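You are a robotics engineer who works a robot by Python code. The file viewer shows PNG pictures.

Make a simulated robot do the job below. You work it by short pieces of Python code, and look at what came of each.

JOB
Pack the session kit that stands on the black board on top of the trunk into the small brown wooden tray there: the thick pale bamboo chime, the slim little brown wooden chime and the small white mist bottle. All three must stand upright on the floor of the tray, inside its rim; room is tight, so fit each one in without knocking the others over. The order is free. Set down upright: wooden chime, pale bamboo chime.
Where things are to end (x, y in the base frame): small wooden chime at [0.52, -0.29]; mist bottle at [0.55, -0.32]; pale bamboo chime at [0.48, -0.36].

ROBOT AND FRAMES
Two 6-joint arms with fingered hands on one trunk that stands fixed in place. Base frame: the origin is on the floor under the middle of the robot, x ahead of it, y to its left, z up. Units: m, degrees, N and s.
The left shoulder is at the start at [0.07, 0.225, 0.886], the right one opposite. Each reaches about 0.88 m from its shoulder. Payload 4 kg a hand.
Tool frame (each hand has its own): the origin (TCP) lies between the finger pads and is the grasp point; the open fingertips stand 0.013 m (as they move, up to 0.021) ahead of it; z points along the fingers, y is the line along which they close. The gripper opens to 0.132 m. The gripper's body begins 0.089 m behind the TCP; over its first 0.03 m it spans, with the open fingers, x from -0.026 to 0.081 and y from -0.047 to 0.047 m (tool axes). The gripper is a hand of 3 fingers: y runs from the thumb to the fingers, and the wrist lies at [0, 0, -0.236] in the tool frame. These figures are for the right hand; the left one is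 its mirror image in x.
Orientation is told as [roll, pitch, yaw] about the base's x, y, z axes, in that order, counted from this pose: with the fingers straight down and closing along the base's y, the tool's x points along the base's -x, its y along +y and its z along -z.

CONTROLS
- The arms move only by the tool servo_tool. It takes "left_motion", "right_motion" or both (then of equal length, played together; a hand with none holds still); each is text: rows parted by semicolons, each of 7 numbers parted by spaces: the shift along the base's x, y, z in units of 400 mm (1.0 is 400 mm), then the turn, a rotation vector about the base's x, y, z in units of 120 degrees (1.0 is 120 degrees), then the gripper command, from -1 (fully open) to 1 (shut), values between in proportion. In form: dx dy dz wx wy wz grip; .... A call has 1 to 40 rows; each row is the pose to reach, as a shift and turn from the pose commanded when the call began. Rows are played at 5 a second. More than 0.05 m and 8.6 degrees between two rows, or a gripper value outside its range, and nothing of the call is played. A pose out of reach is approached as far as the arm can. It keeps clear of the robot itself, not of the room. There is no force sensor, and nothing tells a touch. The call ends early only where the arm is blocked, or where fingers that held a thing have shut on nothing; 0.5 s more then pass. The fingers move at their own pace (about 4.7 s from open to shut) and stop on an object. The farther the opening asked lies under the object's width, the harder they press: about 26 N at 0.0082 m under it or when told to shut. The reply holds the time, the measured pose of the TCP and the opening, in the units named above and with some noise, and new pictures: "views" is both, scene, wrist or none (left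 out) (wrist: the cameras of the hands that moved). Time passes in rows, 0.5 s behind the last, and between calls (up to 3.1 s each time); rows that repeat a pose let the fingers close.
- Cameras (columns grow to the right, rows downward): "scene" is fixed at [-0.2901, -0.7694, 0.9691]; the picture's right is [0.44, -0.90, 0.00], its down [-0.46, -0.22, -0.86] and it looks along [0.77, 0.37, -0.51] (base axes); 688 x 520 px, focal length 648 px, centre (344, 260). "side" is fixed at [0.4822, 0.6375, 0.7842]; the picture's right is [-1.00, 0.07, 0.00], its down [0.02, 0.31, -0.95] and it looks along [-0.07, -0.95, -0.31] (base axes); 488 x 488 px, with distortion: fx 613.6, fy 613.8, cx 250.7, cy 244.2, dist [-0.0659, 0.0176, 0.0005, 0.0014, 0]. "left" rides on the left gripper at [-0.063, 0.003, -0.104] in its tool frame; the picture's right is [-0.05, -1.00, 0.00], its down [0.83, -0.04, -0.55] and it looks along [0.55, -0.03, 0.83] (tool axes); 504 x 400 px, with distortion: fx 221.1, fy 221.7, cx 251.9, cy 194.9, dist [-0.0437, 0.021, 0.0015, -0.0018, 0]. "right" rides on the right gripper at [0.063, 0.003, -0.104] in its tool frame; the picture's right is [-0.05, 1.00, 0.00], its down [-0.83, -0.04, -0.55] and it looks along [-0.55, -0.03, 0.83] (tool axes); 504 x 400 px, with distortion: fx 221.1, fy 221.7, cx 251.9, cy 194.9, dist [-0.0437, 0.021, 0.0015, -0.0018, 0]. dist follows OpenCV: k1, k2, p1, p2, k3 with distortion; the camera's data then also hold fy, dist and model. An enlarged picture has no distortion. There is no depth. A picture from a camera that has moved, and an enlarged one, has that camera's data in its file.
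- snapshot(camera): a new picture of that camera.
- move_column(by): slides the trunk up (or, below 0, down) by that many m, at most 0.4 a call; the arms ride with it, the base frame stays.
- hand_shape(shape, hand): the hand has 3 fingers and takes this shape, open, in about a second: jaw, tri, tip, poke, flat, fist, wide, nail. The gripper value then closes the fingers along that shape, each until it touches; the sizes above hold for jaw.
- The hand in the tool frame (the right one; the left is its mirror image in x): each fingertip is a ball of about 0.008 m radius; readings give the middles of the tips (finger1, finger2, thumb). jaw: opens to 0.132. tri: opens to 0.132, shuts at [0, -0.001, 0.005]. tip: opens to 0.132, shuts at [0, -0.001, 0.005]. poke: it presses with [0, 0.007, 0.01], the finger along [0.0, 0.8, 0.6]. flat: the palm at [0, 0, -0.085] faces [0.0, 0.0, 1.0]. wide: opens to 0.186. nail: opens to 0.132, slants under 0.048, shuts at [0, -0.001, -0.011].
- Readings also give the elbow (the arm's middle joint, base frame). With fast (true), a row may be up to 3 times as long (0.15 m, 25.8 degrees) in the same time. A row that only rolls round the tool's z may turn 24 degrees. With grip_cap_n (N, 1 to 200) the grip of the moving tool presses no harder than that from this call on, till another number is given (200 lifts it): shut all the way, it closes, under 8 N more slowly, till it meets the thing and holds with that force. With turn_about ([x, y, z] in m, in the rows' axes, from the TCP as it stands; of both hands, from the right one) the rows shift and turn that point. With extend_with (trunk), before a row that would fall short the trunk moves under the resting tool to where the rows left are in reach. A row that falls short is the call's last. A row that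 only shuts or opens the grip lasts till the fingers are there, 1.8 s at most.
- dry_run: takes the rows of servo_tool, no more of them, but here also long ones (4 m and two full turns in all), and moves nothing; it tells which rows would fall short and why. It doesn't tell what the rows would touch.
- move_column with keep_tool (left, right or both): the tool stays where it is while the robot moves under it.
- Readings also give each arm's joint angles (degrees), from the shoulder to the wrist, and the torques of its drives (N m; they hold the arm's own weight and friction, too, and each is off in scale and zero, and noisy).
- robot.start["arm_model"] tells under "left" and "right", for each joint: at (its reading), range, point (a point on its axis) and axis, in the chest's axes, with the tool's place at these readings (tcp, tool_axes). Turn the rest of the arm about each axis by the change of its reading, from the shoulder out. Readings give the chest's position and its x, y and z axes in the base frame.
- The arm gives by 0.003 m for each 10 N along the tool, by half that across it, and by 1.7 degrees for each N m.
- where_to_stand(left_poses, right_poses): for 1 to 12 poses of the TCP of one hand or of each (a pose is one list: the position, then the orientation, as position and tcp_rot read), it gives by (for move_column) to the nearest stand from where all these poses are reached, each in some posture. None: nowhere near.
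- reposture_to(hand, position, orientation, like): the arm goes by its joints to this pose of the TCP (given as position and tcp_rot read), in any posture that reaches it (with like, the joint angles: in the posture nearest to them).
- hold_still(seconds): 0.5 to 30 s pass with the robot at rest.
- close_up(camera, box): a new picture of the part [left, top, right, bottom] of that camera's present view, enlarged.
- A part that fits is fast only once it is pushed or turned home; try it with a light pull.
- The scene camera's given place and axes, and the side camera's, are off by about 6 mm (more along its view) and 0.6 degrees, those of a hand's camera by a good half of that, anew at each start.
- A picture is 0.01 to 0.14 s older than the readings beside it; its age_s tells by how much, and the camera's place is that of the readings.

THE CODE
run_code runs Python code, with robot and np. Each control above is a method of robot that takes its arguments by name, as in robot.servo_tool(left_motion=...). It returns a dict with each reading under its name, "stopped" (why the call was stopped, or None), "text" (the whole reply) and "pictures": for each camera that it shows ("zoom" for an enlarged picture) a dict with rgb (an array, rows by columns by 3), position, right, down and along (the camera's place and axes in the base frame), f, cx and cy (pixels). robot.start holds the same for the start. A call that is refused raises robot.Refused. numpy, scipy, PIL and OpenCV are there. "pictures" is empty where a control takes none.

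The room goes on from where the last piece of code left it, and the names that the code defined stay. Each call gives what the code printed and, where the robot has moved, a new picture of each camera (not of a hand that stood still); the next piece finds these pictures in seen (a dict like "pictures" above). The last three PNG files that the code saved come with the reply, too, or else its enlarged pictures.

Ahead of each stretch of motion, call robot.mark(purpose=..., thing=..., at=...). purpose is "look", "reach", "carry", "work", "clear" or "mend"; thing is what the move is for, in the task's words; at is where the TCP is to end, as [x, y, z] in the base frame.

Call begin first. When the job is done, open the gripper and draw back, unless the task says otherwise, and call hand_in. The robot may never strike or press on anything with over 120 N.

Request:
begin()

```text
The code runs in /workdir/runs/start0.
clock: 0.0
left_position: [0.5463, 0.225, 0.521]
left_tcp_rot: [0.0, 0.1, 0.0]
left_finger_gap: 0.1317
left_shape: jaw
left_fingertips: [[-0.0116, 0.0743, 0.0049], [0.0122, 0.0742, 0.005], [-0.0003, -0.0745, 0.0044]]
left_joint angles: [121.9, 0.0, 0.0, 94.5, 0.0, -26.4, 90.0]
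left_joint torques: [15.39, -0.09, 0.05, -2.26, -0.11, 0.15, 0.02]
left_elbow: [0.3594, 0.227, 1.0311]
right_position: [0.2645, -0.8029, 0.5184]
right_tcp_rot: [0.2, 0.0, -0.1]
right_finger_gap: 0.132
right_shape: jaw
right_fingertips: [[0.0111, 0.0744, 0.0054], [-0.0125, 0.0736, 0.0048], [0.0008, -0.0749, 0.0042]]
right_joint angles: [131.1, 85.1, 0.0, 41.4, -46.4, -62.4, -147.6]
right_joint torques: [4.07, -14.52, 0.01, -4.76, 0.05, 0.11, -0.06]
right_elbow: [0.1109, -0.5468, 0.8838]
trunk travel left (down, up): [-0.419, 0.421]
chest position: [0.016, 0.0007, 0.8911]
chest axes: [[0.9998, 0.0002, -0.019], [-0.0002, 1.0, 0.0], [0.019, 0.0, 0.9998]]
at 0 s; pictures: scene, right, left, side
```

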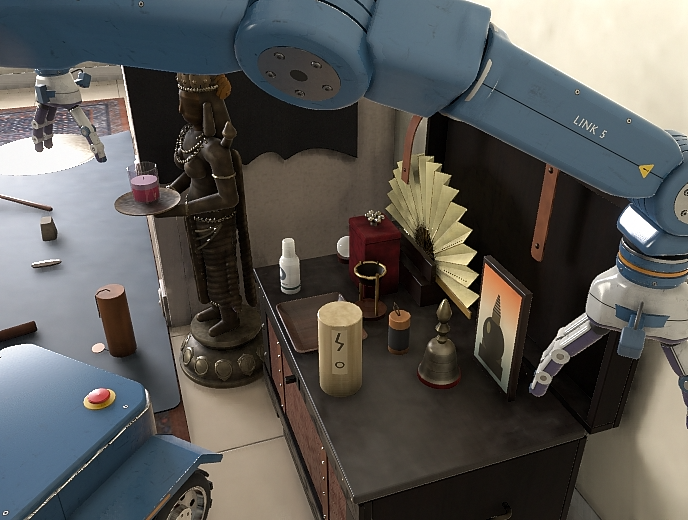

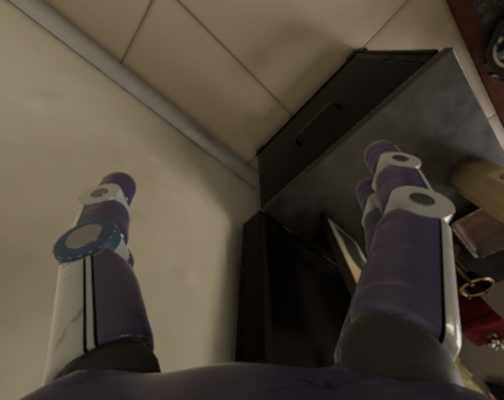

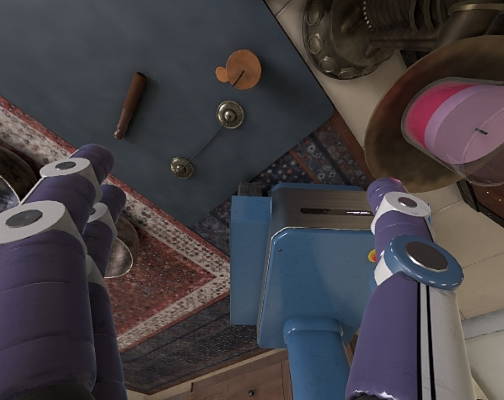

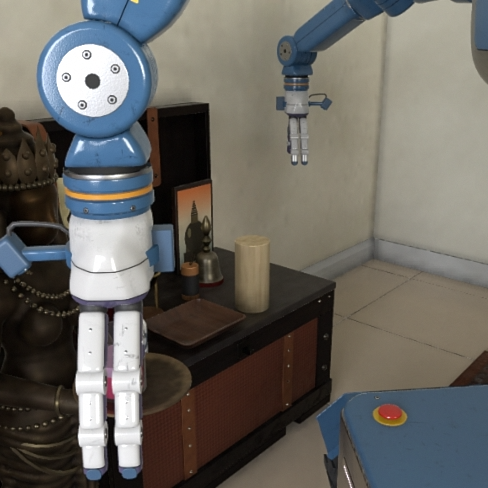

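```python
print(robot.start.keys())
for k,v in robot.start['pictures'].items():
    print(k,{a:b for a,b in v.items() if a!='rgb'})
print(robot.start['arm_model'])
r=robot.close_up(camera='scene',box=[250,200,490,420]); z1=r['pictures']['zoom']
r=robot.close_up(camera='side',box=[130,200,290,360]); z2=r['pictures']['zoom']
for v in (z1,z2): print({a:b for a,b in v.items() if a!='rgb'}, v['rgb'].shape)
```

```text
dict_keys(['stopped', 'text', 'clock', 'left_position', 'left_tcp_rot', 'left_finger_gap', 'left_shape', 'left_fingertips', 'left_joint angles', 'left_joint torques', 'left_elbow', 'right_position', 'right_tcp_rot', 'right_finger_gap', 'right_shape', 'right_fingertips', 'right_joint angles', 'right_joint torques', 'right_elbow', 'trunk travel left (down, up)', 'chest position', 'chest axes', 'pictures', 'arm_model'])
scene {'position': array([-0.2901, -0.7694,  0.9691]), 'right': array([ 0.4355, -0.9002,  0.    ]), 'down': array([-0.4582, -0.2217, -0.8607]), 'along': array([ 0.7748,  0.3748, -0.509 ]), 'f': 647.5, 'cx': 344.0, 'cy': 260.0, 'age_s': 0.057}
right {'position': array([ 0.2023, -0.8003,  0.6227]), 'right': array([0.0519, 0.9986, 0.002 ]), 'down': array([ 0.8323, -0.0443,  0.5526]), 'along': array([ 0.552 , -0.027 , -0.8334]), 'f': 221.1, 'cx': 251.9, 'cy': 194.9, 'fy': 221.7, 'dist': array([-0.0437,  0.021 ,  0.0015, -0.0018,  0.    ]), 'model': 'radial', 'age_s': 0.036}
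left {'position': array([0.6104, 0.2274, 0.6245]), 'right': array([ 0.0533, -0.9985, -0.0023]), 'down': array([-0.831 , -0.0457,  0.5544]), 'along': array([-0.5538, -0.0277, -0.8322]), 'f': 221.1, 'cx': 251.9, 'cy': 194.9, 'fy': 221.7, 'dist': array([-0.0437,  0.021 ,  0.0015, -0.0018,  0.    ]), 'model': 'radial', 'age_s': 0.025}
side {'position': array([0.4822, 0.6375, 0.7842]), 'right': array([-0.9975,  0.0706,  0.    ]), 'down': array([ 0.0222,  0.3136, -0.9493]), 'along': array([-0.0671, -0.9469, -0.3144]), 'f': 613.6, 'cx': 250.7, 'cy': 244.2, 'fy': 613.8, 'dist': array([-0.0659,  0.0176,  0.0005,  0.0014,  0.    ]), 'model': 'radial', 'age_s': 0.1}
{'left': {'at': [121.94, 0.0, 0.0, 94.5, 0.0, -26.41, 90.0], 'range': [[-66.0, 170.0], [-23.0, 147.0], [0.0, 0.0], [2.0, 144.0], [-164.0, 164.0], [-115.0, 115.0], [-172.0, 172.0]], 'point': [[0.0532, 0.155, -0.0036], [0.0532, 0.225, -0.0036], [0.1343, 0.225, 0.0491], [0.34, 0.2251, 0.147], [0.4149, 0.2251, 0.0721], [0.518, 0.2251, -0.1175], [0.52, 0.2251, -0.1725]], 'axis': [[0.0, -1.0, 0.0], [-0.545, 0.0, 0.8384], [0.0, 0.0, 0.0], [-0.0001, 1.0, -0.0001], [-0.4776, 0.0, 0.8786], [0.0, -1.0, 0.0001], [-0.0369, 0.0001, 0.9993]], 'slides': [False, False, False, False, False, False, False], 'tcp': [0.5267, 0.225, -0.3537], 'tool_axes': [[-0.9993, 0.0, -0.0369], [0.0, 1.0, -0.0001], [0.0369, -0.0001, -0.9993]]}, 'right': {'at': [131.06, 85.1, 0.0, 41.4, -46.38, -62.43, -147.58], 'range': [[-66.0, 170.0], [-23.0, 147.0], [0.0, 0.0], [2.0, 144.0], [-164.0, 164.0], [-115.0, 115.0], [-172.0, 172.0]], 'point': [[0.0532, -0.155, -0.0036], [0.0532, -0.225, -0.0036], [0.0593, -0.3214, 0.002], [0.0938, -0.5463, -0.0073], [0.1298, -0.642, -0.0349], [0.2359, -0.8034, -0.1315], [0.2379, -0.8032, -0.1864]], 'axis': [[0.0, -1.0, 0.0], [0.6711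, 0.0, -0.7413], [0.0, 0.0, 0.0], [0.7386, 0.0855, 0.6687], [0.4914, -0.7474, -0.4472], [-0.8437, -0.536, -0.0312], [0.0356, 0.0021, -0.9994]], 'slides': [False, False, False, False, False, False, False], 'tcp': [0.2443, -0.8029, -0.3676], 'tool_axes': [[-0.9994, 0.0002, -0.0356], [0.0001, 1.0, 0.0021], [0.0356, 0.0021, -0.9994]]}}
{'position': array([-0.2901, -0.7694,  0.9691]), 'right': array([ 0.4355, -0.9002,  0.    ]), 'down': array([-0.4582, -0.2217, -0.8607]), 'along': array([ 0.7748,  0.3748, -0.509 ]), 'f': 1530.4, 'cx': 282.5, 'cy': 141.8, 'age_s': 0.057} (520, 688, 3)
{'position': array([0.4822, 0.6375, 0.7842]), 'right': array([-0.9975,  0.0706,  0.    ]), 'down': array([ 0.0222,  0.3136, -0.9493]), 'along': array([-0.0671, -0.9469, -0.3144]), 'f': 1862.5, 'cx': 368.4, 'cy': 134.7, 'age_s': 0.1} (488, 488, 3)
at 0 s; pictures: 002_zoom.png, 003_zoom.png
```

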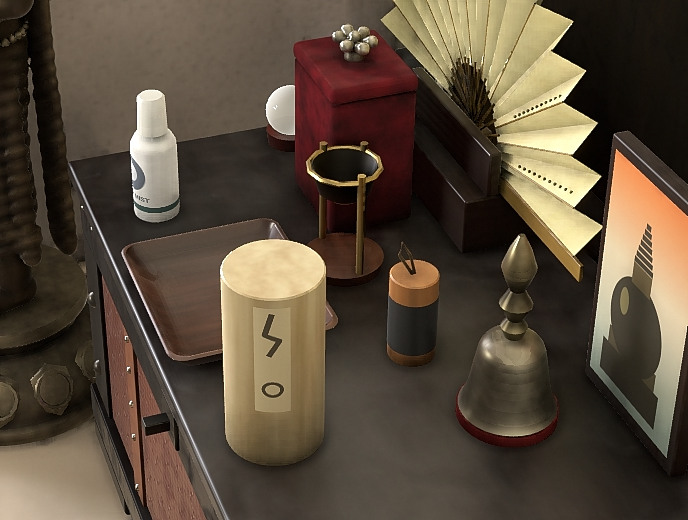

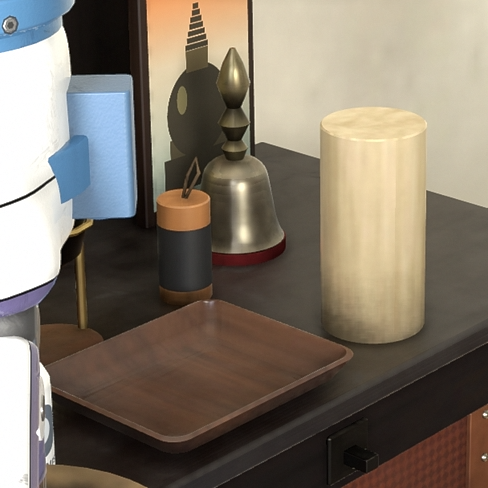

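```python
from PIL import Image
import cv2
def ray(c,u,v):
    if 'dist' in c:
        K=np.array([[c['f'],0,c['cx']],[0,c['fy'],c['cy']],[0,0,1]])
        x,y=cv2.undistortPoints(np.array([[[u,v]]],float),K,np.array(c['dist']))[0,0]
    else:
        x=(u-c['cx'])/c['f']; y=(v-c['cy'])/c['f']
    d=np.array(c['along'])+x*np.array(c['right'])+y*np.array(c['down'])
    return np.array(c['position']),d/np.linalg.norm(d)
def tri(*obs):
    A=np.zeros((3,3));b=np.zeros(3);R=[]
    for c,u,v in obs:
        o,d=ray(c,u,v);M=np.eye(3)-np.outer(d,d);A+=M;b+=M@o;R.append((o,M))
    p=np.linalg.solve(A,b)
    return p,[float(np.linalg.norm(M@(p-o))) for o,M in R]
def onz(c,u,v,z):
    o,d=ray(c,u,v);return o+d*(z-o[2])/d[2]
def proj(c,P):
    P=np.atleast_2d(P)-np.array(c['position'])
    X=np.stack([P@np.array(c['right']),P@np.array(c['down']),P@np.array(c['along'])],1)
    if 'dist' in c:
        K=np.array([[c['f'],0,c['cx']],[0,c['fy'],c['cy']],[0,0,1]])
        return cv2.projectPoints(X,np.zeros(3),np.zeros(3),K,np.array(c['dist']))[0][:,0]
    return np.stack([c['cx']+c['f']*X[:,0]/X[:,2],c['cy']+c['f']*X[:,1]/X[:,2]],1)
np.set_printoptions(precision=4,suppress=True)
print('bamboo top',tri((z1,273,267),(z2,373.5,123)))
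print('wood top',tri((z1,414,273),(z2,184,197)))
print('bell top',tri((z1,522,234),(z2,232,47)))
print('loop top',tri((z1,403,242),(z2,196,157)))
a=robot.close_up(camera='scene',box=[265,225,385,315])['pictures']['zoom']
b=robot.close_up(camera='scene',box=[265,280,425,401])['pictures']['zoom']
c=robot.close_up(camera='side',box=[135,250,255,370])['pictures']['zoom']
za,zb,zc=a,b,c
```

```text
bamboo top (array([ 0.3994, -0.4327,  0.432 ]), [0.005520575794547155, 0.005520575794547121])
wood top (array([ 0.5167, -0.4817,  0.3684]), [0.006272265973753531, 0.0062722659737534684])
bell top (array([ 0.4844, -0.5623,  0.4441]), [0.006525412737117505, 0.006525412737117605])
loop top (array([ 0.5082, -0.4758,  0.3972]), [0.006206844021513763, 0.006206844021513877])
at 0 s; pictures: 004_zoom.png, 005_zoom.png, 006_zoom.png
```

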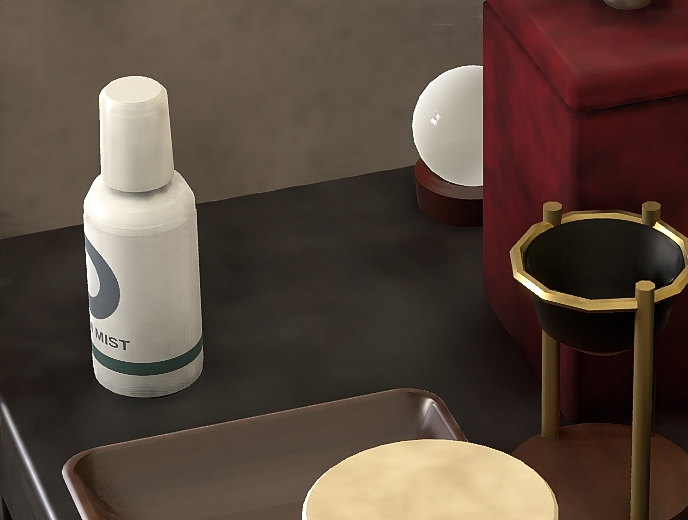

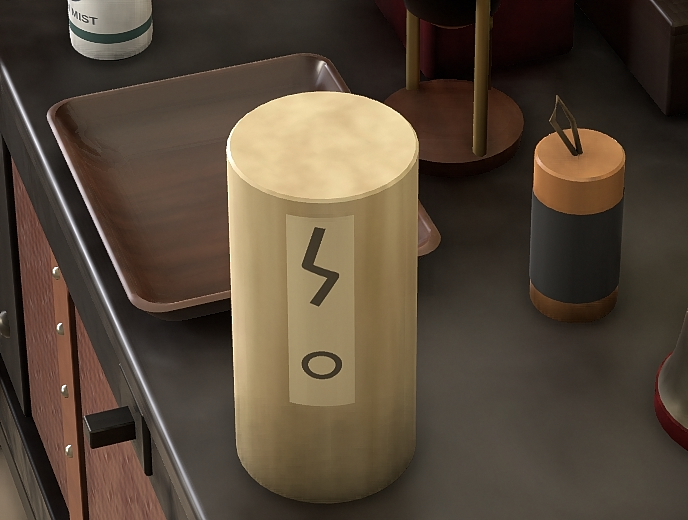

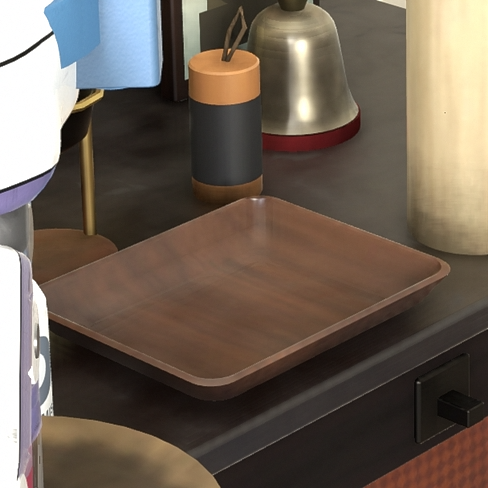

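```python
from scipy.spatial.transform import Rotation as Rot
R0=np.diag([-1.,1,-1])
def toolR(rpy): return Rot.from_euler('xyz',rpy,degrees=True).as_matrix()@R0
def tips(r,h): return np.array(r[h+'_position'])+np.array(r[h+'_fingertips'])@toolR(r[h+'_tcp_rot']).T
S=robot.start
TL=tips(S,'left');TR=tips(S,'right');print(TL,TR)
def draw(c,P,name,col=(255,0,0),r=3,scale=1):
    im=np.ascontiguousarray(c['rgb']).copy()
    if scale!=1: im=cv2.resize(im,None,fx=scale,fy=scale,interpolation=cv2.INTER_CUBIC)
    for u,v in proj(c,P):
        if abs(u)<5000 and abs(v)<5000: cv2.circle(im,(int(round(u*scale)),int(round(v*scale))),r,col,-1 if r<3 else 1)
    Image.fromarray(im).save(name)
sc=S['pictures']['scene'];sd=S['pictures']['side']
print(proj(sc,TL),proj(sc,TR),proj(sd,TL),proj(sd,TR))
c1=robot.close_up(camera='scene',box=[500,330,620,420])['pictures']['zoom']
c2=robot.close_up(camera='scene',box=[10,95,130,185])['pictures']['zoom']
c3=robot.close_up(camera='side',box=[258,100,340,182])['pictures']['zoom']
c4=robot.close_up(camera='side',box=[70,406,152,488])['pictures']['zoom']
draw(c1,TR,'a.png');draw(c2,TL,'b.png');
print(proj(c1,TR),proj(c2,TL),proj(c3,TR),proj(c4,TL))
draw(c3,TR,'c3.png');draw(c4,TL,'c4.png')
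Image.fromarray(np.hstack([np.array(Image.open('c3.png')),np.array(Image.open('c4.png'))])).save('c.png')
draw(c1,TR,'a.png');draw(c2,TL,'b.png');
```

```text
[[0.5579 0.2993 0.5161]
 [0.5341 0.2992 0.516 ]
 [0.5466 0.1505 0.5166]] [[ 0.2535 -0.7285  0.5133]
 [ 0.2771 -0.7293  0.5139]
 [ 0.2636 -0.8778  0.5139]]
[[ 46.0545 141.5916]
 [ 36.4858 145.4694]
 [ 98.5673 155.2844]] [[537.5988 389.946 ]
 [543.0288 376.09  ]
 [697.6905 429.2741]] [[100.2027 471.9797]
 [136.436  470.6631]
 [139.44   360.2361]] [[308.5904 166.7204]
 [298.2551 166.5196]
 [295.077  154.9606]]
[[ 215.4965  345.6768]
 [ 246.6265  266.2406]
 [1133.2981  571.1436]] [[206.7866 269.1678]
 [151.9293 291.399 ]
 [507.841  347.6683]] [[300.0926 397.5159]
 [238.936  396.396 ]
 [220.2013 327.8812]] [[ 180.5681  390.1804]
 [ 393.1558  380.0874]
 [ 415.2773 -266.2526]]
at 0 s; pictures: c.png, a.png, b.png
```

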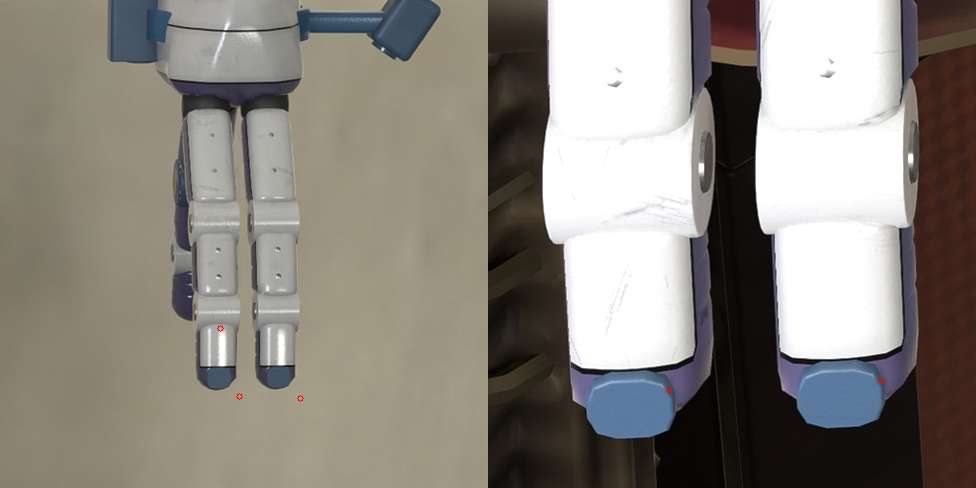

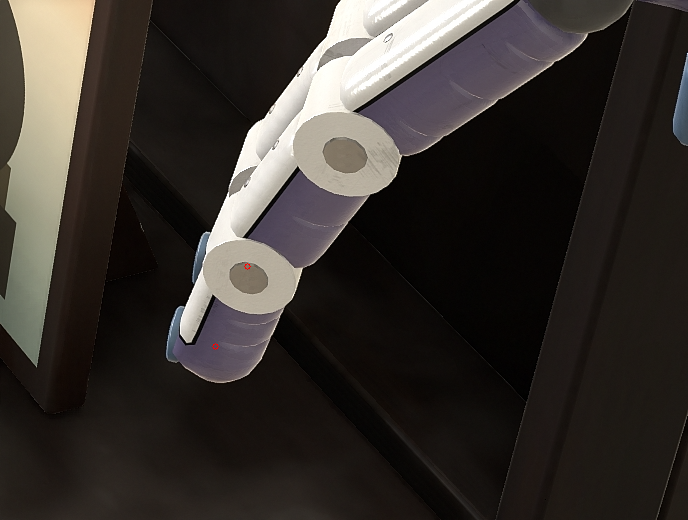

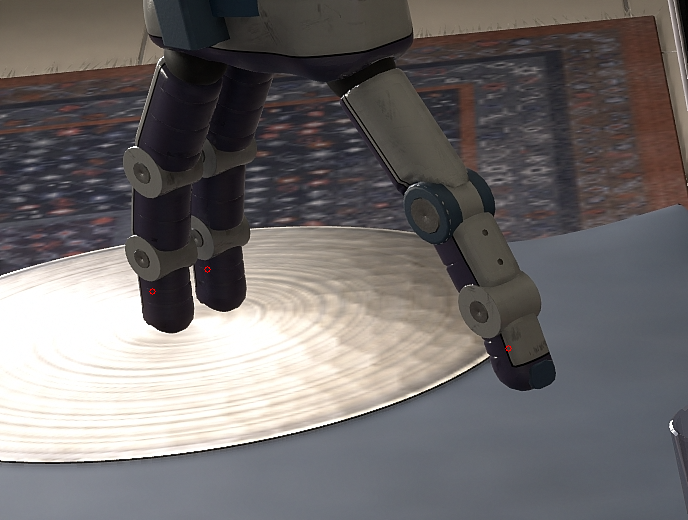

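```python
from scipy.optimize import least_squares
def corr(c,p):
    c=dict(c);R=Rot.from_rotvec(p[3:6]).as_matrix()
    c['position']=np.array(c['position'])+p[:3]
    for k in('right','down','along'): c[k]=R@np.array(c[k])
    return c
known=[(0,c1,TR[0],(222,340),5),(0,c2,TL[0],(220.5,288),4),(0,c2,TL[1],(167,309),4),(0,c2,TL[2],(519,366),5),
(1,c3,TR[0],(276,369),3),(1,c3,TR[1],(215,368),3),(1,c3,TR[2],(192,300),4),(1,c4,TL[0],(150,362),12),(1,c4,TL[1],(357,353),12)]
common=[((z1,273,267),(z2,373.5,123)),((zb,580,154),(zc,224,61)),((z1,522,234),(z2,232,47)),((zb,557,95),(zc,241,6)),((zb,579,153),(zc,225,60))]
def res(x):
    ps=[x[:6],x[6:12]];o=[]
    for p in ps: o+=list(p[:3]/0.006)+list(p[3:]/np.radians(0.5))
    for i,c,P,uv,s in known: o+=list((proj(corr(c,ps[i]),P)[0]-uv)/s)
    for k,ob in enumerate(common):
        P=x[12+3*k:15+3*k]
        for i,(c,u,v) in enumerate(ob): o+=list((proj(corr(c,ps[i]),P)[0]-(u,v))/2)
    return np.array(o)
x0=np.concatenate([np.zeros(12)]+[tri(*ob)[0] for ob in common])
s=least_squares(res,x0);print(s.x[:12],s.x[12:].reshape(-1,3),s.fun)
PS,PD=s.x[:6],s.x[6:12]
Z1,ZA,ZB=[corr(c,PS) for c in(z1,za,zb)];Z2,ZC=[corr(c,PD) for c in(z2,zc)]
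print('tray corners')
print(tri((ZB,48,112),(ZC,205,386)),tri((ZB,143,309),(ZC,450,267)),tri((ZB,438,247),(ZC,256,196)))
```

```text
[-0.004  -0.0019 -0.0001  0.0058 -0.0018 -0.     -0.0011 -0.0012 -0.0013
  0.0071  0.0015 -0.006 ] [[ 0.3958 -0.4283  0.4286]
 [ 0.5127 -0.4781  0.3643]
 [ 0.4796 -0.5592  0.4402]
 [ 0.5037 -0.4713  0.3943]
 [ 0.5122 -0.4778  0.3649]] [-0.6588 -0.321  -0.0163  0.6653 -0.2093 -0.0019 -0.1758 -0.2026 -0.2174
  0.8167  0.1701 -0.6877  0.0102  0.2125 -0.0079 -0.0903 -0.2403  0.2277
  0.2503 -0.3585 -0.2728  0.0864 -0.3467  0.0281  0.8599 -0.0934 -0.2525
  0.0168  0.293  -0.1154 -0.1288  0.198  -0.1617 -0.1684  0.0434 -0.0744
  0.0718  0.083   0.0212 -0.0414  0.0302  0.0396  0.0146 -0.0259  0.0244
  0.0292  0.0214 -0.0366  0.0353  0.0409]
tray corners
(array([ 0.5159, -0.2429,  0.3143]), [0.0023528417888108726, 0.0023528417888108856]) (array([ 0.4137, -0.3442,  0.3161]), [0.00012710519614680227, 0.000127105196146532]) (array([ 0.4979, -0.4277,  0.3153]), [0.0007653463076802429, 0.000765346307680158])
at 0 s; pictures: none, as the robot has not moved
```

```python
def circ(x,y,z,r,n=60):
    t=np.linspace(0,2*np.pi,n);return np.stack([x+r*np.cos(t),y+r*np.sin(t),z+0*t],1)
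def over(c,curves,name,scale=1):
    im=np.ascontiguousarray(c['rgb']).copy()
    if scale!=1: im=cv2.resize(im,None,fx=scale,fy=scale,interpolation=cv2.INTER_CUBIC)
    for P in curves:
        q=(proj(c,P)+0.5)*scale-0.5
        cv2.polylines(im,[np.round(q*16).astype(np.int32)],False,(0,255,0),1,cv2.LINE_AA,4)
    Image.fromarray(im).save(name)
for zb_ in (0.29,0.295,0.3):
    print(zb_,[ (proj(C,circ(.3958,-.4283,zb_,.032)).max(0),proj(C,circ(.3958,-.4283,zb_,.032)).min(0)) for C in (ZB,Z2)], proj(ZB,circ(.5127,-.4781,zb_,.0175)).max(0))
zB=0.297
print('bottle',onz(ZA,148,369,zB))
for uv in [(48,112),(55,101),(143,309),(438,247),(325,55)]: print(onz(ZB,*uv,0.315))
for uv in [(205,386),(450,267),(256,196),(48,316),(40,285),(120,347),(330,337),(350,225),(150,239)]: print(onz(ZC,*uv,0.315))
bx,by,_=onz(ZA,148,369,zB)
cur=[circ(.3958,-.4283,zB,.032),circ(.3958,-.4283,.4286,.032),circ(.5127,-.4781,zB,.0175),circ(.5127,-.4781,.3643,.0175),circ(bx,by,zB,.018),circ(bx,by,zB+.064,.018),circ(bx,by,zB+.104,.011),
 circ(.52,-.29,zB+.004,.0175),circ(.55,-.32,zB+.004,.018),circ(.48,-.36,zB+.004,.032)]
over(Z1,cur,'a.png',2);over(Z2,cur,'b.png',2);over(ZA,cur,'c.png')
```

```text
0.29 [(array([413.2451, 517.6731]), array([236.5668, 398.6029])), (array([423.4161, 354.1363]), array([321.6131, 311.1856]))] [617.8563 339.3815]
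0.295 [(array([413.3689, 506.9563]), array([236.2462, 388.1676])), (array([423.5076, 346.6942]), array([321.5647, 304.0622]))] [618.452  329.0919]
0.3 [(array([413.4932, 496.184 ]), array([235.9241, 377.681 ])), (array([423.5994, 339.2311]), array([321.5162, 296.9196]))] [619.0506 318.7533]
bottle [ 0.5953 -0.2251  0.297 ]
[ 0.5115 -0.2439  0.315 ]
[ 0.5198 -0.2424  0.315 ]
[ 0.4147 -0.3434  0.315 ]
[ 0.4971 -0.4276  0.315 ]
[ 0.5996 -0.3288  0.315 ]
[ 0.5176 -0.2451  0.315 ]
[ 0.4136 -0.3467  0.315 ]
[ 0.4985 -0.4296  0.315 ]
[ 0.5846 -0.3115  0.315 ]
[ 0.5905 -0.3416  0.315 ]
[ 0.553  -0.2811  0.315 ]
[ 0.4674 -0.2838  0.315 ]
[ 0.4558 -0.394   0.315 ]
[ 0.5455 -0.3854  0.315 ]
at 0 s; pictures: a.png, b.png, c.png
```

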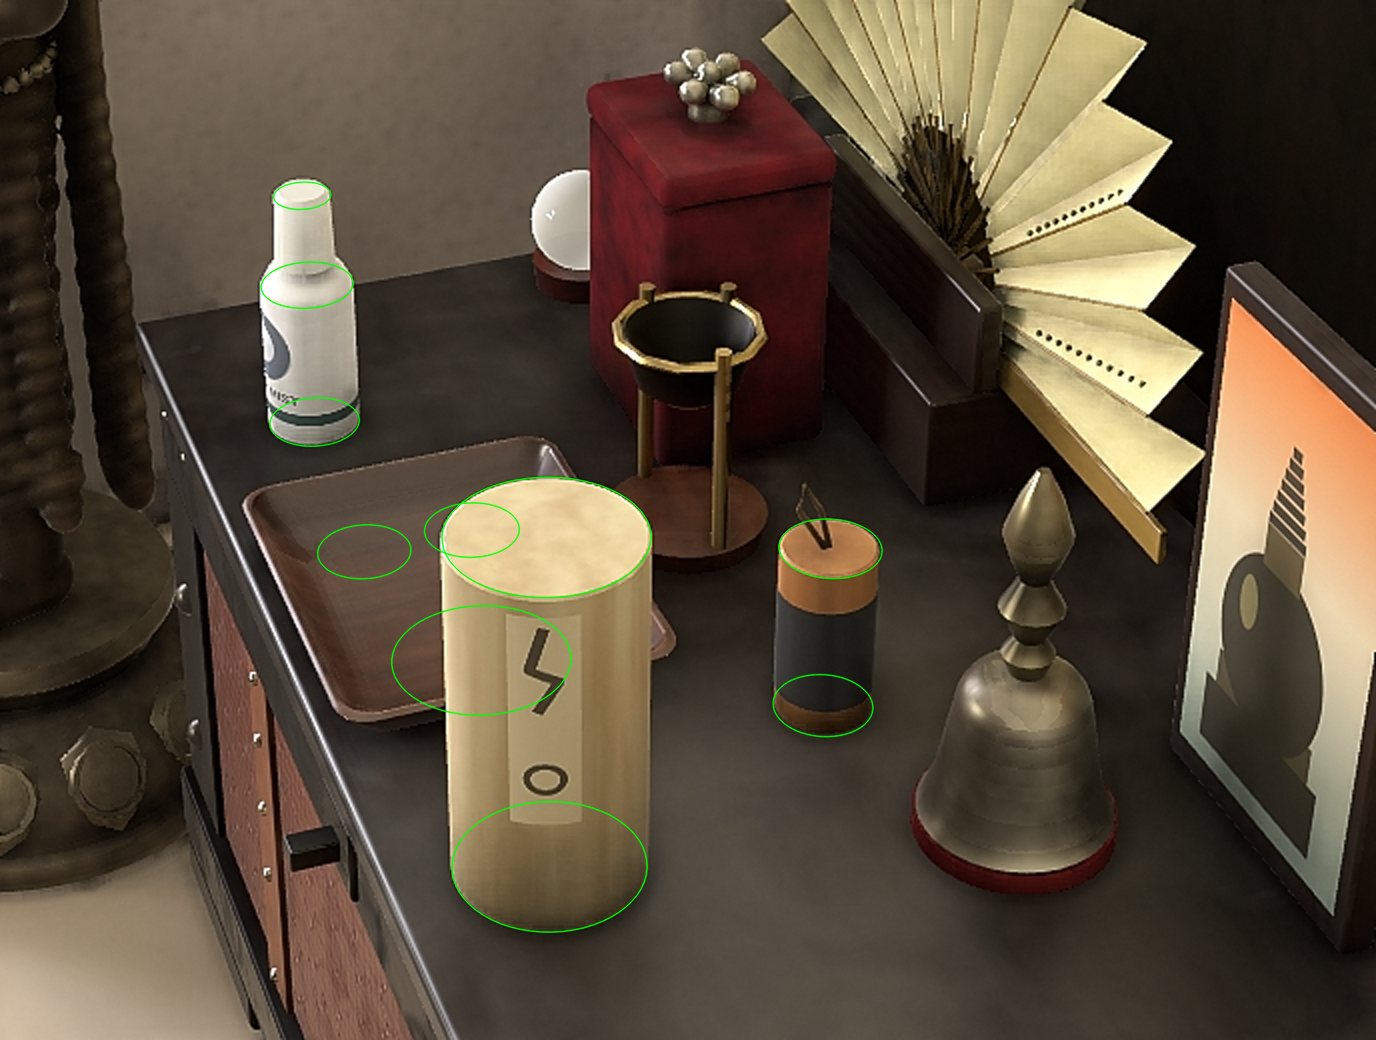

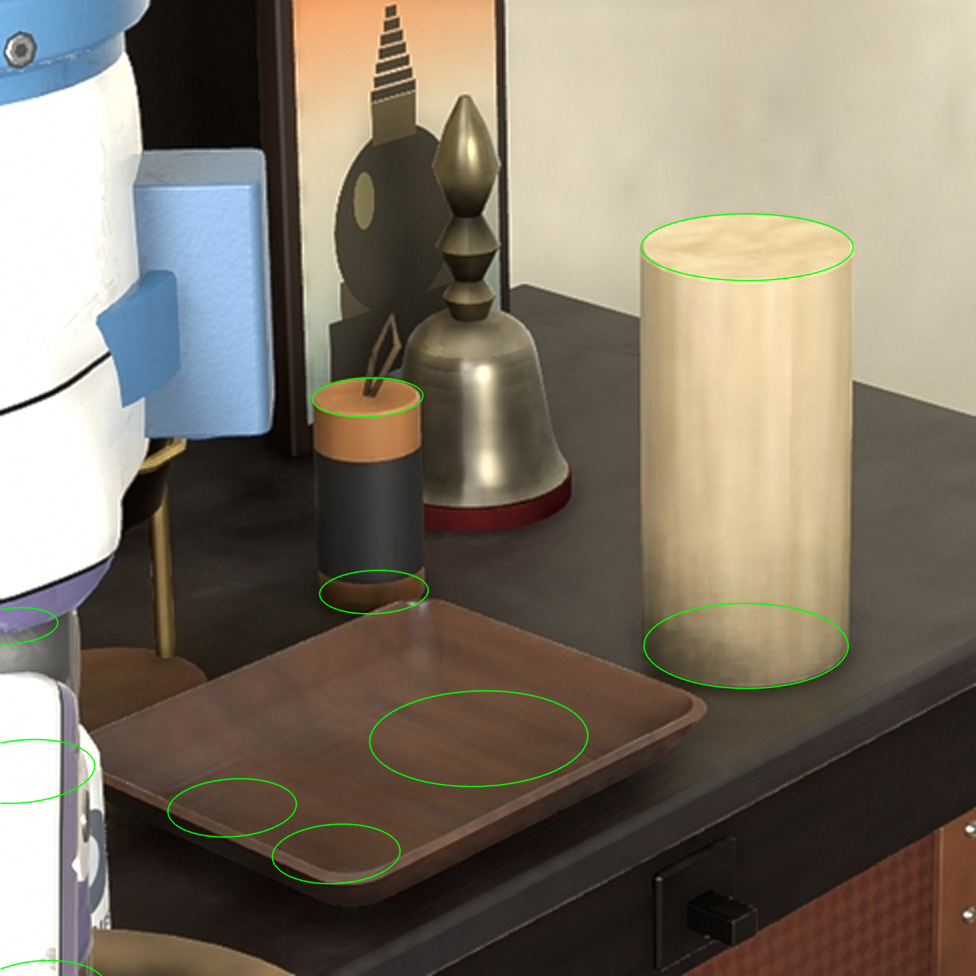

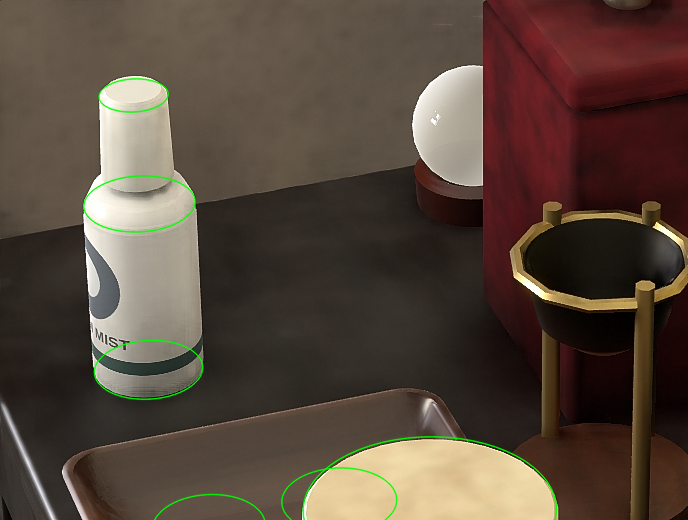

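```python
SC=corr(sc,PS);SD=corr(sd,PD);zB=0.298
U=np.array([1,1,0])/2**.5;V=np.array([-1,1,0])/2**.5;TC=np.array([.507,-.336,0])
def uv(p): return np.array([(p-TC)@U,(p-TC)@V,p[2]])
for n,p in [('board FR',onz(SC,355,501,zB)),('board BR',onz(SC,586,435,zB)),('board FL',onz(SC,254,269,zB)),('frame near foot',onz(SC,511,402,zB)),('frame far foot',onz(SC,474,357,zB)),
 ('burner base',onz(Z1,345,256,zB+.008)),('red box near',onz(Z1,333,232,zB)),('red box r',onz(Z1,411,216,zB)),('fan base',onz(Z1,463,252,zB)),('statue base',onz(SC,224,355,0.03)),('bottle',onz(ZA,148,368,zB))]:
    print(n,p,uv(p))
for n,o in [('frame top near',((SC,528,293),(SD,211,180))),('frame top far',((SC,486,256),(SD,174,188))),('candle',((SC,144,181),(S['pictures']['left'],482,131))),('lid top corner',((SD,209,103),(S['pictures']['right'],236,365)))]:
    p,e=tri(*o);print(n,p,uv(p),e)
for z in(.37,.38,.39,.4): print(onz(Z1,345,164,z))
for z in (.55,.6,.65): print('lid',onz(SD,209,103,z),'statue head',onz(SD,10,110,z))
robot.close_up(camera='scene',box=[90,60,400,294]);robot.close_up(camera='side',box=[0,80,280,360]);
robot.close_up(camera='right',box=[230,130,504,400]);
print(robot.where_to_stand(right_poses=[[.5127,-.4781,.345,0,0,-45],[.593,-.226,.345,0,0,-45],[.55,-.32,.35,0,0,-45],[.396,-.428,.40,0,0,30],[.485,-.355,.40,0,0,45],[.396,-.428,.5,0,0,0]]))
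```

```text
board FR [ 0.2037 -0.5426  0.298 ] [-0.3605  0.0684  0.298 ]
board BR [ 0.4448 -0.787   0.298 ] [-0.3629 -0.2749  0.298 ]
board FL [ 0.6264 -0.1223  0.298 ] [0.2355 0.0667 0.298 ]
frame near foot [ 0.4658 -0.6768  0.298 ] [-0.2701 -0.2118  0.298 ]
frame far foot [ 0.545  -0.5976  0.298 ] [-0.1581 -0.2119  0.298 ]
burner base [ 0.5894 -0.3935  0.306 ] [ 0.0176 -0.0989  0.306 ]
red box near [ 0.6263 -0.367   0.298 ] [ 0.0625 -0.1063  0.298 ]
red box r [ 0.6742 -0.414   0.298 ] [ 0.0631 -0.1733  0.298 ]
fan base [ 0.6441 -0.469   0.298 ] [ 0.0029 -0.191   0.298 ]
statue base [ 0.6403 -0.0085  0.03  ] [0.3258 0.1374 0.03  ]
bottle [ 0.5945 -0.2256  0.298 ] [0.1399 0.0162 0.298 ]
frame top near [ 0.4674 -0.6745  0.4884] [-0.2673 -0.2114  0.4884] [0.0018024181310217276, 0.0018024181310214488]
frame top far [ 0.5434 -0.5973  0.4889] [-0.159  -0.2105  0.4889] [6.0398941576580004e-05, 6.039894157645563e-05]
candle [0.5712 0.071  0.477 ] [0.3332 0.2424 0.477 ] [0.003708799452339848, 0.003708799452339743]
lid top corner [ 0.4513 -0.8311  0.5898] [-0.3895 -0.3107  0.5898] [0.048497655101346786, 0.04849765510134663]
[ 0.6157 -0.3807  0.37  ]
[ 0.6005 -0.3873  0.38  ]
[ 0.5853 -0.3938  0.39  ]
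[ 0.5702 -0.4003  0.4   ]
lid [ 0.4576 -1.6923  0.55  ] statue head [ 1.146  -1.5448  0.55  ]
lid [ 0.4626 -1.1923  0.6   ] statue head [ 1.0033 -1.0765  0.6   ]
lid [ 0.4677 -0.6924  0.65  ] statue head [ 0.8605 -0.6083  0.65  ]
{'stopped': None, 'text': 'by: -0.1', 'by': -0.1, 'pictures': {}}
at 0 s; pictures: scene, side, 011_zoom.png, 012_zoom.png, 013_zoom.png
```

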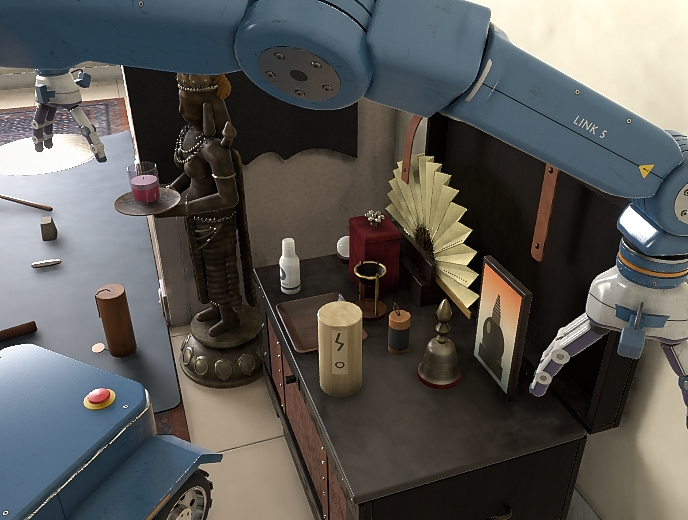

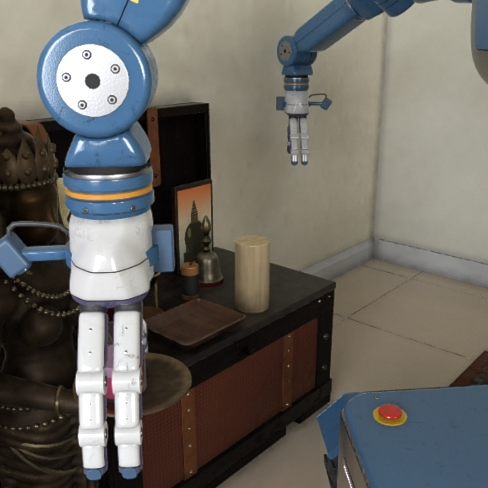

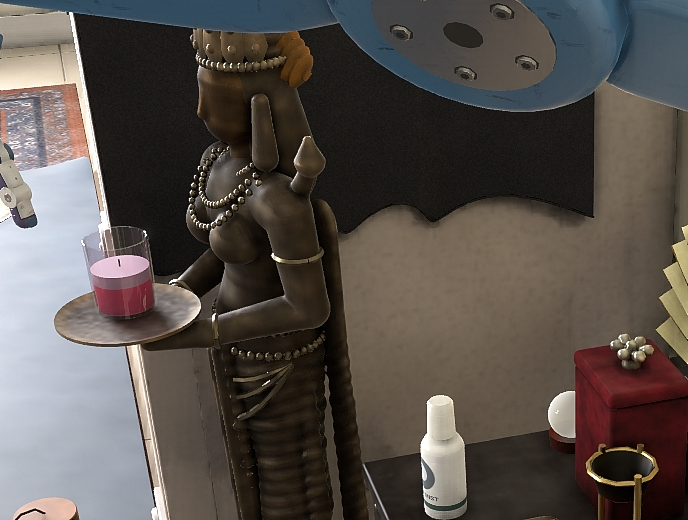

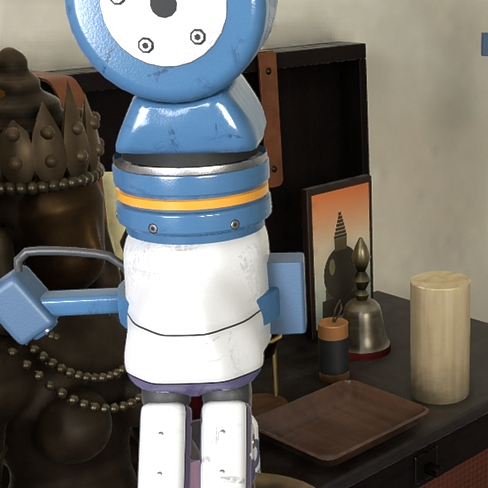

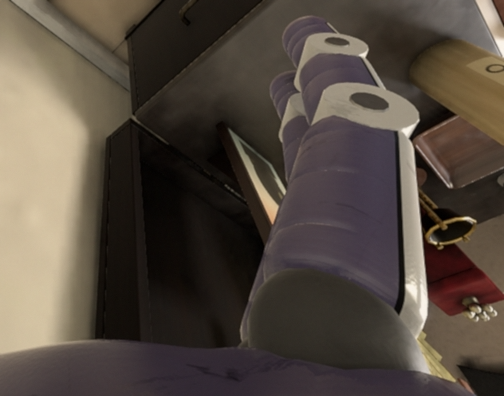

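```python
def rows_from(p0,y0,way):
    out=[]
    for p,y,g in way:
        d=(np.array(p)-p0)/0.4
        out.append('%.5f %.5f %.5f 0 0 %.5f %.4f'%(*d,(y-y0)/120,g))
    return '; '.join(out)
p0=np.array(S['right_position'])
way=[([.40,-.58,.52],-30,0),([.5127,-.4781,.46],-45,0),([.5127,-.4781,.345],-45,0),([.5127,-.4781,.42],-45,0),([.52,-.293,.42],-45,0),([.52,-.293,.348],-45,0),([.52,-.293,.44],-45,0),([.594,-.226,.44],-45,0),([.594,-.226,.348],-45,0),([.55,-.322,.40],-45,0),([.55,-.322,.35],-45,0),([.55,-.322,.46],-45,0),([.396,-.428,.46],10,0),([.396,-.428,.40],10,0),([.486,-.357,.44],40,0),([.486,-.357,.40],40,0),([.486,-.357,.52],40,0)]
print(robot.dry_run(right_motion=rows_from(p0,0,way))['text'])
```

```text
right hand would fall short: row 1, 2 (row 1: the arm can't take that pose from this posture; short by 0.249 m and 29.0 degrees; another posture of the arm reaches the last pose; with extend_with the robot looks for a place from which the rows are in reach)
right fingertips at the last pose, as now bent (base frame): [[0.428, -0.307, 0.514], [0.446, -0.291, 0.514], [0.533, -0.413, 0.517]]
at 0 s; pictures: scene, side
```

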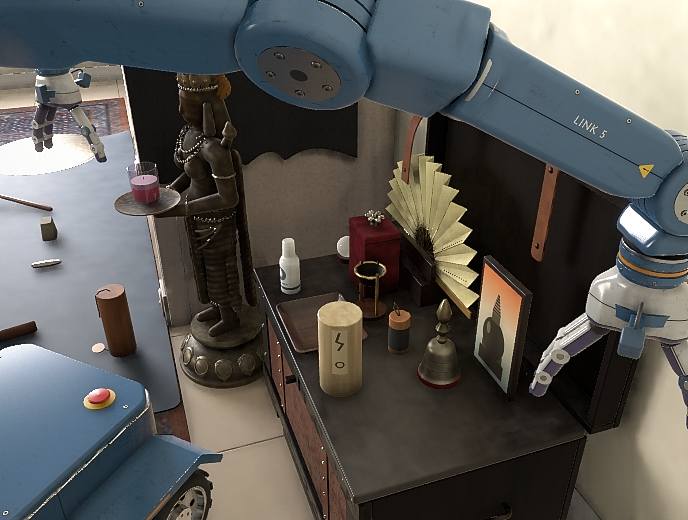

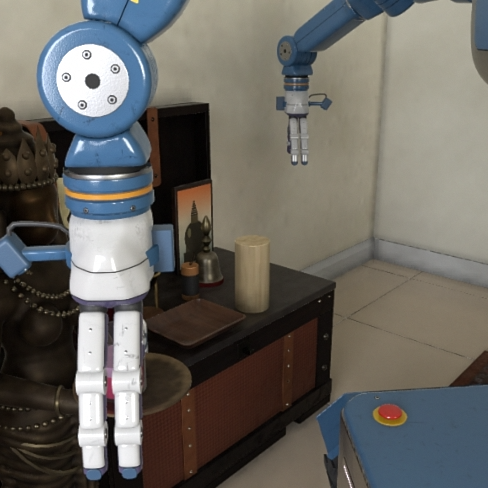

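```python
AM=S['arm_model']['right']
CP=np.array(S['chest position']);CA=np.array(S['chest axes']).T
def fk(q,dz=0,full=False):
    R=np.eye(3);t=np.zeros(3);pts=[]
    for i in range(7):
        ax=np.array(AM['axis'][i]);pt=np.array(AM['point'][i])
        pts.append(R@pt+t)
        if i==2: continue
        Ri=Rot.from_rotvec(ax/np.linalg.norm(ax)*np.radians(q[i]-AM['at'][i])).as_matrix()
        t=t+R@(pt-Ri@pt);R=R@Ri
    p=CA@(R@np.array(AM['tcp'])+t)+CP+[0,0,dz];Rt=CA@R@np.array(AM['tool_axes']).T
    if full: return p,Rt,np.array(pts)@CA.T+CP+[0,0,dz]
    return p,Rt
q0=np.array(S['right_joint angles']);print(fk(q0,full=True))
idx=[0,1,3,4,5,6];lo=np.array(AM['range'])[idx,0];hi=np.array(AM['range'])[idx,1]
def ik(p,rpy,qi,dz=0):
    Rt=toolR(rpy)
    def f(x):
        q=np.zeros(7);q[idx]=x;pp,RR=fk(q,dz)
        return np.r_[(pp-p)*1000,np.degrees(Rot.from_matrix(RR@Rt.T).as_rotvec())*3]
    s=least_squares(f,np.clip(np.array(qi,float)[idx],lo+.01,hi-.01),bounds=(lo,hi),max_nfev=80)
    q=np.zeros(7);q[idx]=s.x;return q,np.linalg.norm(s.fun)
rng=np.random.default_rng(0)
def allik(p,rpy,dz=0,n=25):
    out=[]
    for k in range(n):
        qi=np.zeros(7);qi[idx]=rng.uniform(lo,hi);q,e=ik(np.array(p),rpy,qi,dz)
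        if e<1 and not any(np.abs(q-o).max()<2 for o in out): out.append(q)
    return np.round(out,1)
for p,y in [(p0,0),([.40,-.58,.52],-30),([.5127,-.4781,.46],-45),([.5127,-.4781,.345],-45),([.594,-.226,.348],-45),([.396,-.428,.40],10),([.486,-.357,.40],40)]:
    print(p,y);print(allik(p,[0,0,y],n=16))
```

```text
(array([ 0.2537, -0.8023,  0.5191]), array([[-0.9999, -0.0006,  0.0173],
       [-0.0005,  1.    ,  0.0015],
       [-0.0173,  0.0015, -0.9999]]), array([[ 0.0692, -0.1543,  0.8865],
       [ 0.0692, -0.2243,  0.8865],
       [ 0.0754, -0.3207,  0.892 ],
       [ 0.1098, -0.5456,  0.882 ],
       [ 0.1453, -0.6413,  0.8538],
       [ 0.2496, -0.8027,  0.7553],
       [ 0.2506, -0.8025,  0.7003]]))
[ 0.2645 -0.8029  0.5184] 0
[[ 114.8   78.1    0.    37.9  -28.   -60.7 -152.3]
 [ 114.9   78.1    0.    38.   151.7   60.6   27.8]]
[0.4, -0.58, 0.52] -30
[[145.3  77.1   0.   87.8 104.4  55.8 117.4]
 [145.2  77.    0.   87.7 -75.5 -55.7 -62.7]]
[0.5127, -0.4781, 0.46] -45
[[109.6  35.7   0.   74.7 159.1  33.3 118.7]
 [109.6  35.7   0.   74.6 -20.9 -33.3 -61.3]]
[0.5127, -0.4781, 0.345] -45
[[ 85.9  28.7   0.   55.    3.8 -31.5 -76.8]]
[0.594, -0.226, 0.348] -45
[[ 84.8   0.2   0.   49.8   0.  -35.  -45.2]]
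[0.396, -0.428, 0.4] 10
[[110.3  42.8   0.   99.5 -67.8 -14.8 -73.9]
 [110.3  42.9   0.   99.5 112.   14.8 106.3]]
[0.486, -0.357, 0.4] 40
[[ 104.4   21.2    0.    87.5  161.8   16.7   46.9]
 [ 104.4   21.2    0.    87.4  -18.1  -16.8 -133.2]]
at 0 s; pictures: none, as the robot has not moved
```

```python
off=fk(q0)[0]-p0
def trace(way,q=q0,p=p0,y=0,n=8):
    for P,Y,_ in way:
        P=np.array(P)
        for t in np.linspace(0,1,n+1)[1:]:
            pp=p+(P-p)*t;q,e=ik(pp+off,[0,-1,y+(Y-y)*t],q);print(pp,uv(pp)[:2],np.round(q),round(e,1))
        p=P;y=Y
w1=[([.5127,-.4781,.48],-45,0)]
trace(w1)
print(robot.dry_run(right_motion=rows_from(p0,0,w1+way[2:]))['text'])
w2=[([.36,-.71,.515],-15,0),([.44,-.60,.50],-35,0),([.5127,-.4781,.47],-45,0)]
trace(w2,n=4)
print(robot.dry_run(right_motion=rows_from(p0,0,w2+way[2:]))['text'])
```

```text
[ 0.2955 -0.7623  0.5136] [-0.451  -0.1519] [ 148.   90.    0.   51.  -68.  -66. -128.] 6.6
[ 0.3266 -0.7217  0.5088] [-0.4003 -0.1451] [ 151.   90.    0.   60.  -74.  -66. -112.] 8.9
[ 0.3576 -0.6811  0.504 ] [-0.3497 -0.1384] [152.  90.   0.  70. -80. -65. -96.] 5.7
[ 0.3886 -0.6405  0.4992] [-0.299  -0.1316] [143.  81.   0.  78. -73. -55. -82.] 0.0
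[ 0.4196 -0.5999  0.4944] [-0.2484 -0.1248] [131.  68.   0.  81. -60. -44. -73.] 0.0
[ 0.4507 -0.5593  0.4896] [-0.1977 -0.1181] [125.  58.   0.  83. -50. -38. -66.] 0.0
[ 0.4817 -0.5187  0.4848] [-0.1471 -0.1113] [120.  48.   0.  83. -41. -34. -59.] 0.0
[ 0.5127 -0.4781  0.48  ] [-0.0964 -0.1045] [116.  39.   0.  81. -31. -32. -54.] 0.0
right hand would fall short: row 1 (row 1: the arm can't take that pose from this posture; short by 0.39 m and 43.0 degrees; another posture of the arm reaches the last pose; with extend_with the robot looks for a place from which the rows are in reach)
right fingertips at the last pose, as now bent (base frame): [[0.428, -0.307, 0.514], [0.446, -0.291, 0.514], [0.533, -0.413, 0.517]]
[ 0.2884 -0.7797  0.5175] [-0.4683 -0.1591] [ 147.   90.    0.   48.  -66.  -66. -134.] 2.3
[ 0.3123 -0.7564  0.5167] [-0.435  -0.1596] [ 150.   90.    0.   54.  -70.  -66. -123.] 3.4
[ 0.3361 -0.7332  0.5159] [-0.4017 -0.1601] [ 152.   90.    0.   59.  -75.  -66. -113.] 2.2
[ 0.36  -0.71   0.515] [-0.3684 -0.1605] [ 145.   85.    0.   64.  -69.  -60. -104.] 0.0
[ 0.38   -0.6825  0.5112] [-0.3348 -0.1552] [140.  80.   0.  69. -64. -56. -95.] 0.0
[ 0.4    -0.655   0.5075] [-0.3012 -0.1499] [135.  74.   0.  73. -60. -51. -86.] 0.0
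[ 0.42   -0.6275  0.5038] [-0.2676 -0.1446] [131.  68.   0.  75. -55. -47. -78.] 0.0
[ 0.44 -0.6   0.5 ] [-0.2341 -0.1393] [127.  62.   0.  77. -50. -43. -71.] 0.0
[ 0.4582 -0.5695  0.4925] [-0.1997 -0.1306] [123.  56.   0.  79. -46. -39. -66.] 0.0
[ 0.4764 -0.5391  0.485 ] [-0.1653 -0.1219] [120.  50.   0.  80. -40. -36. -62.] 0.0
[ 0.4945 -0.5086  0.4775] [-0.1309 -0.1132] [117.  44.   0.  80. -35. -33. -59.] 0.0
[ 0.5127 -0.4781  0.47  ] [-0.0964 -0.1045] [114.  38.   0.  80. -29. -31. -56.] 0.0
every row is in reach
right fingertips at the last pose, as now bent (base frame): [[0.428, -0.307, 0.514], [0.446, -0.291, 0.514], [0.533, -0.413, 0.517]]
at 0 s; pictures: scene, side
```

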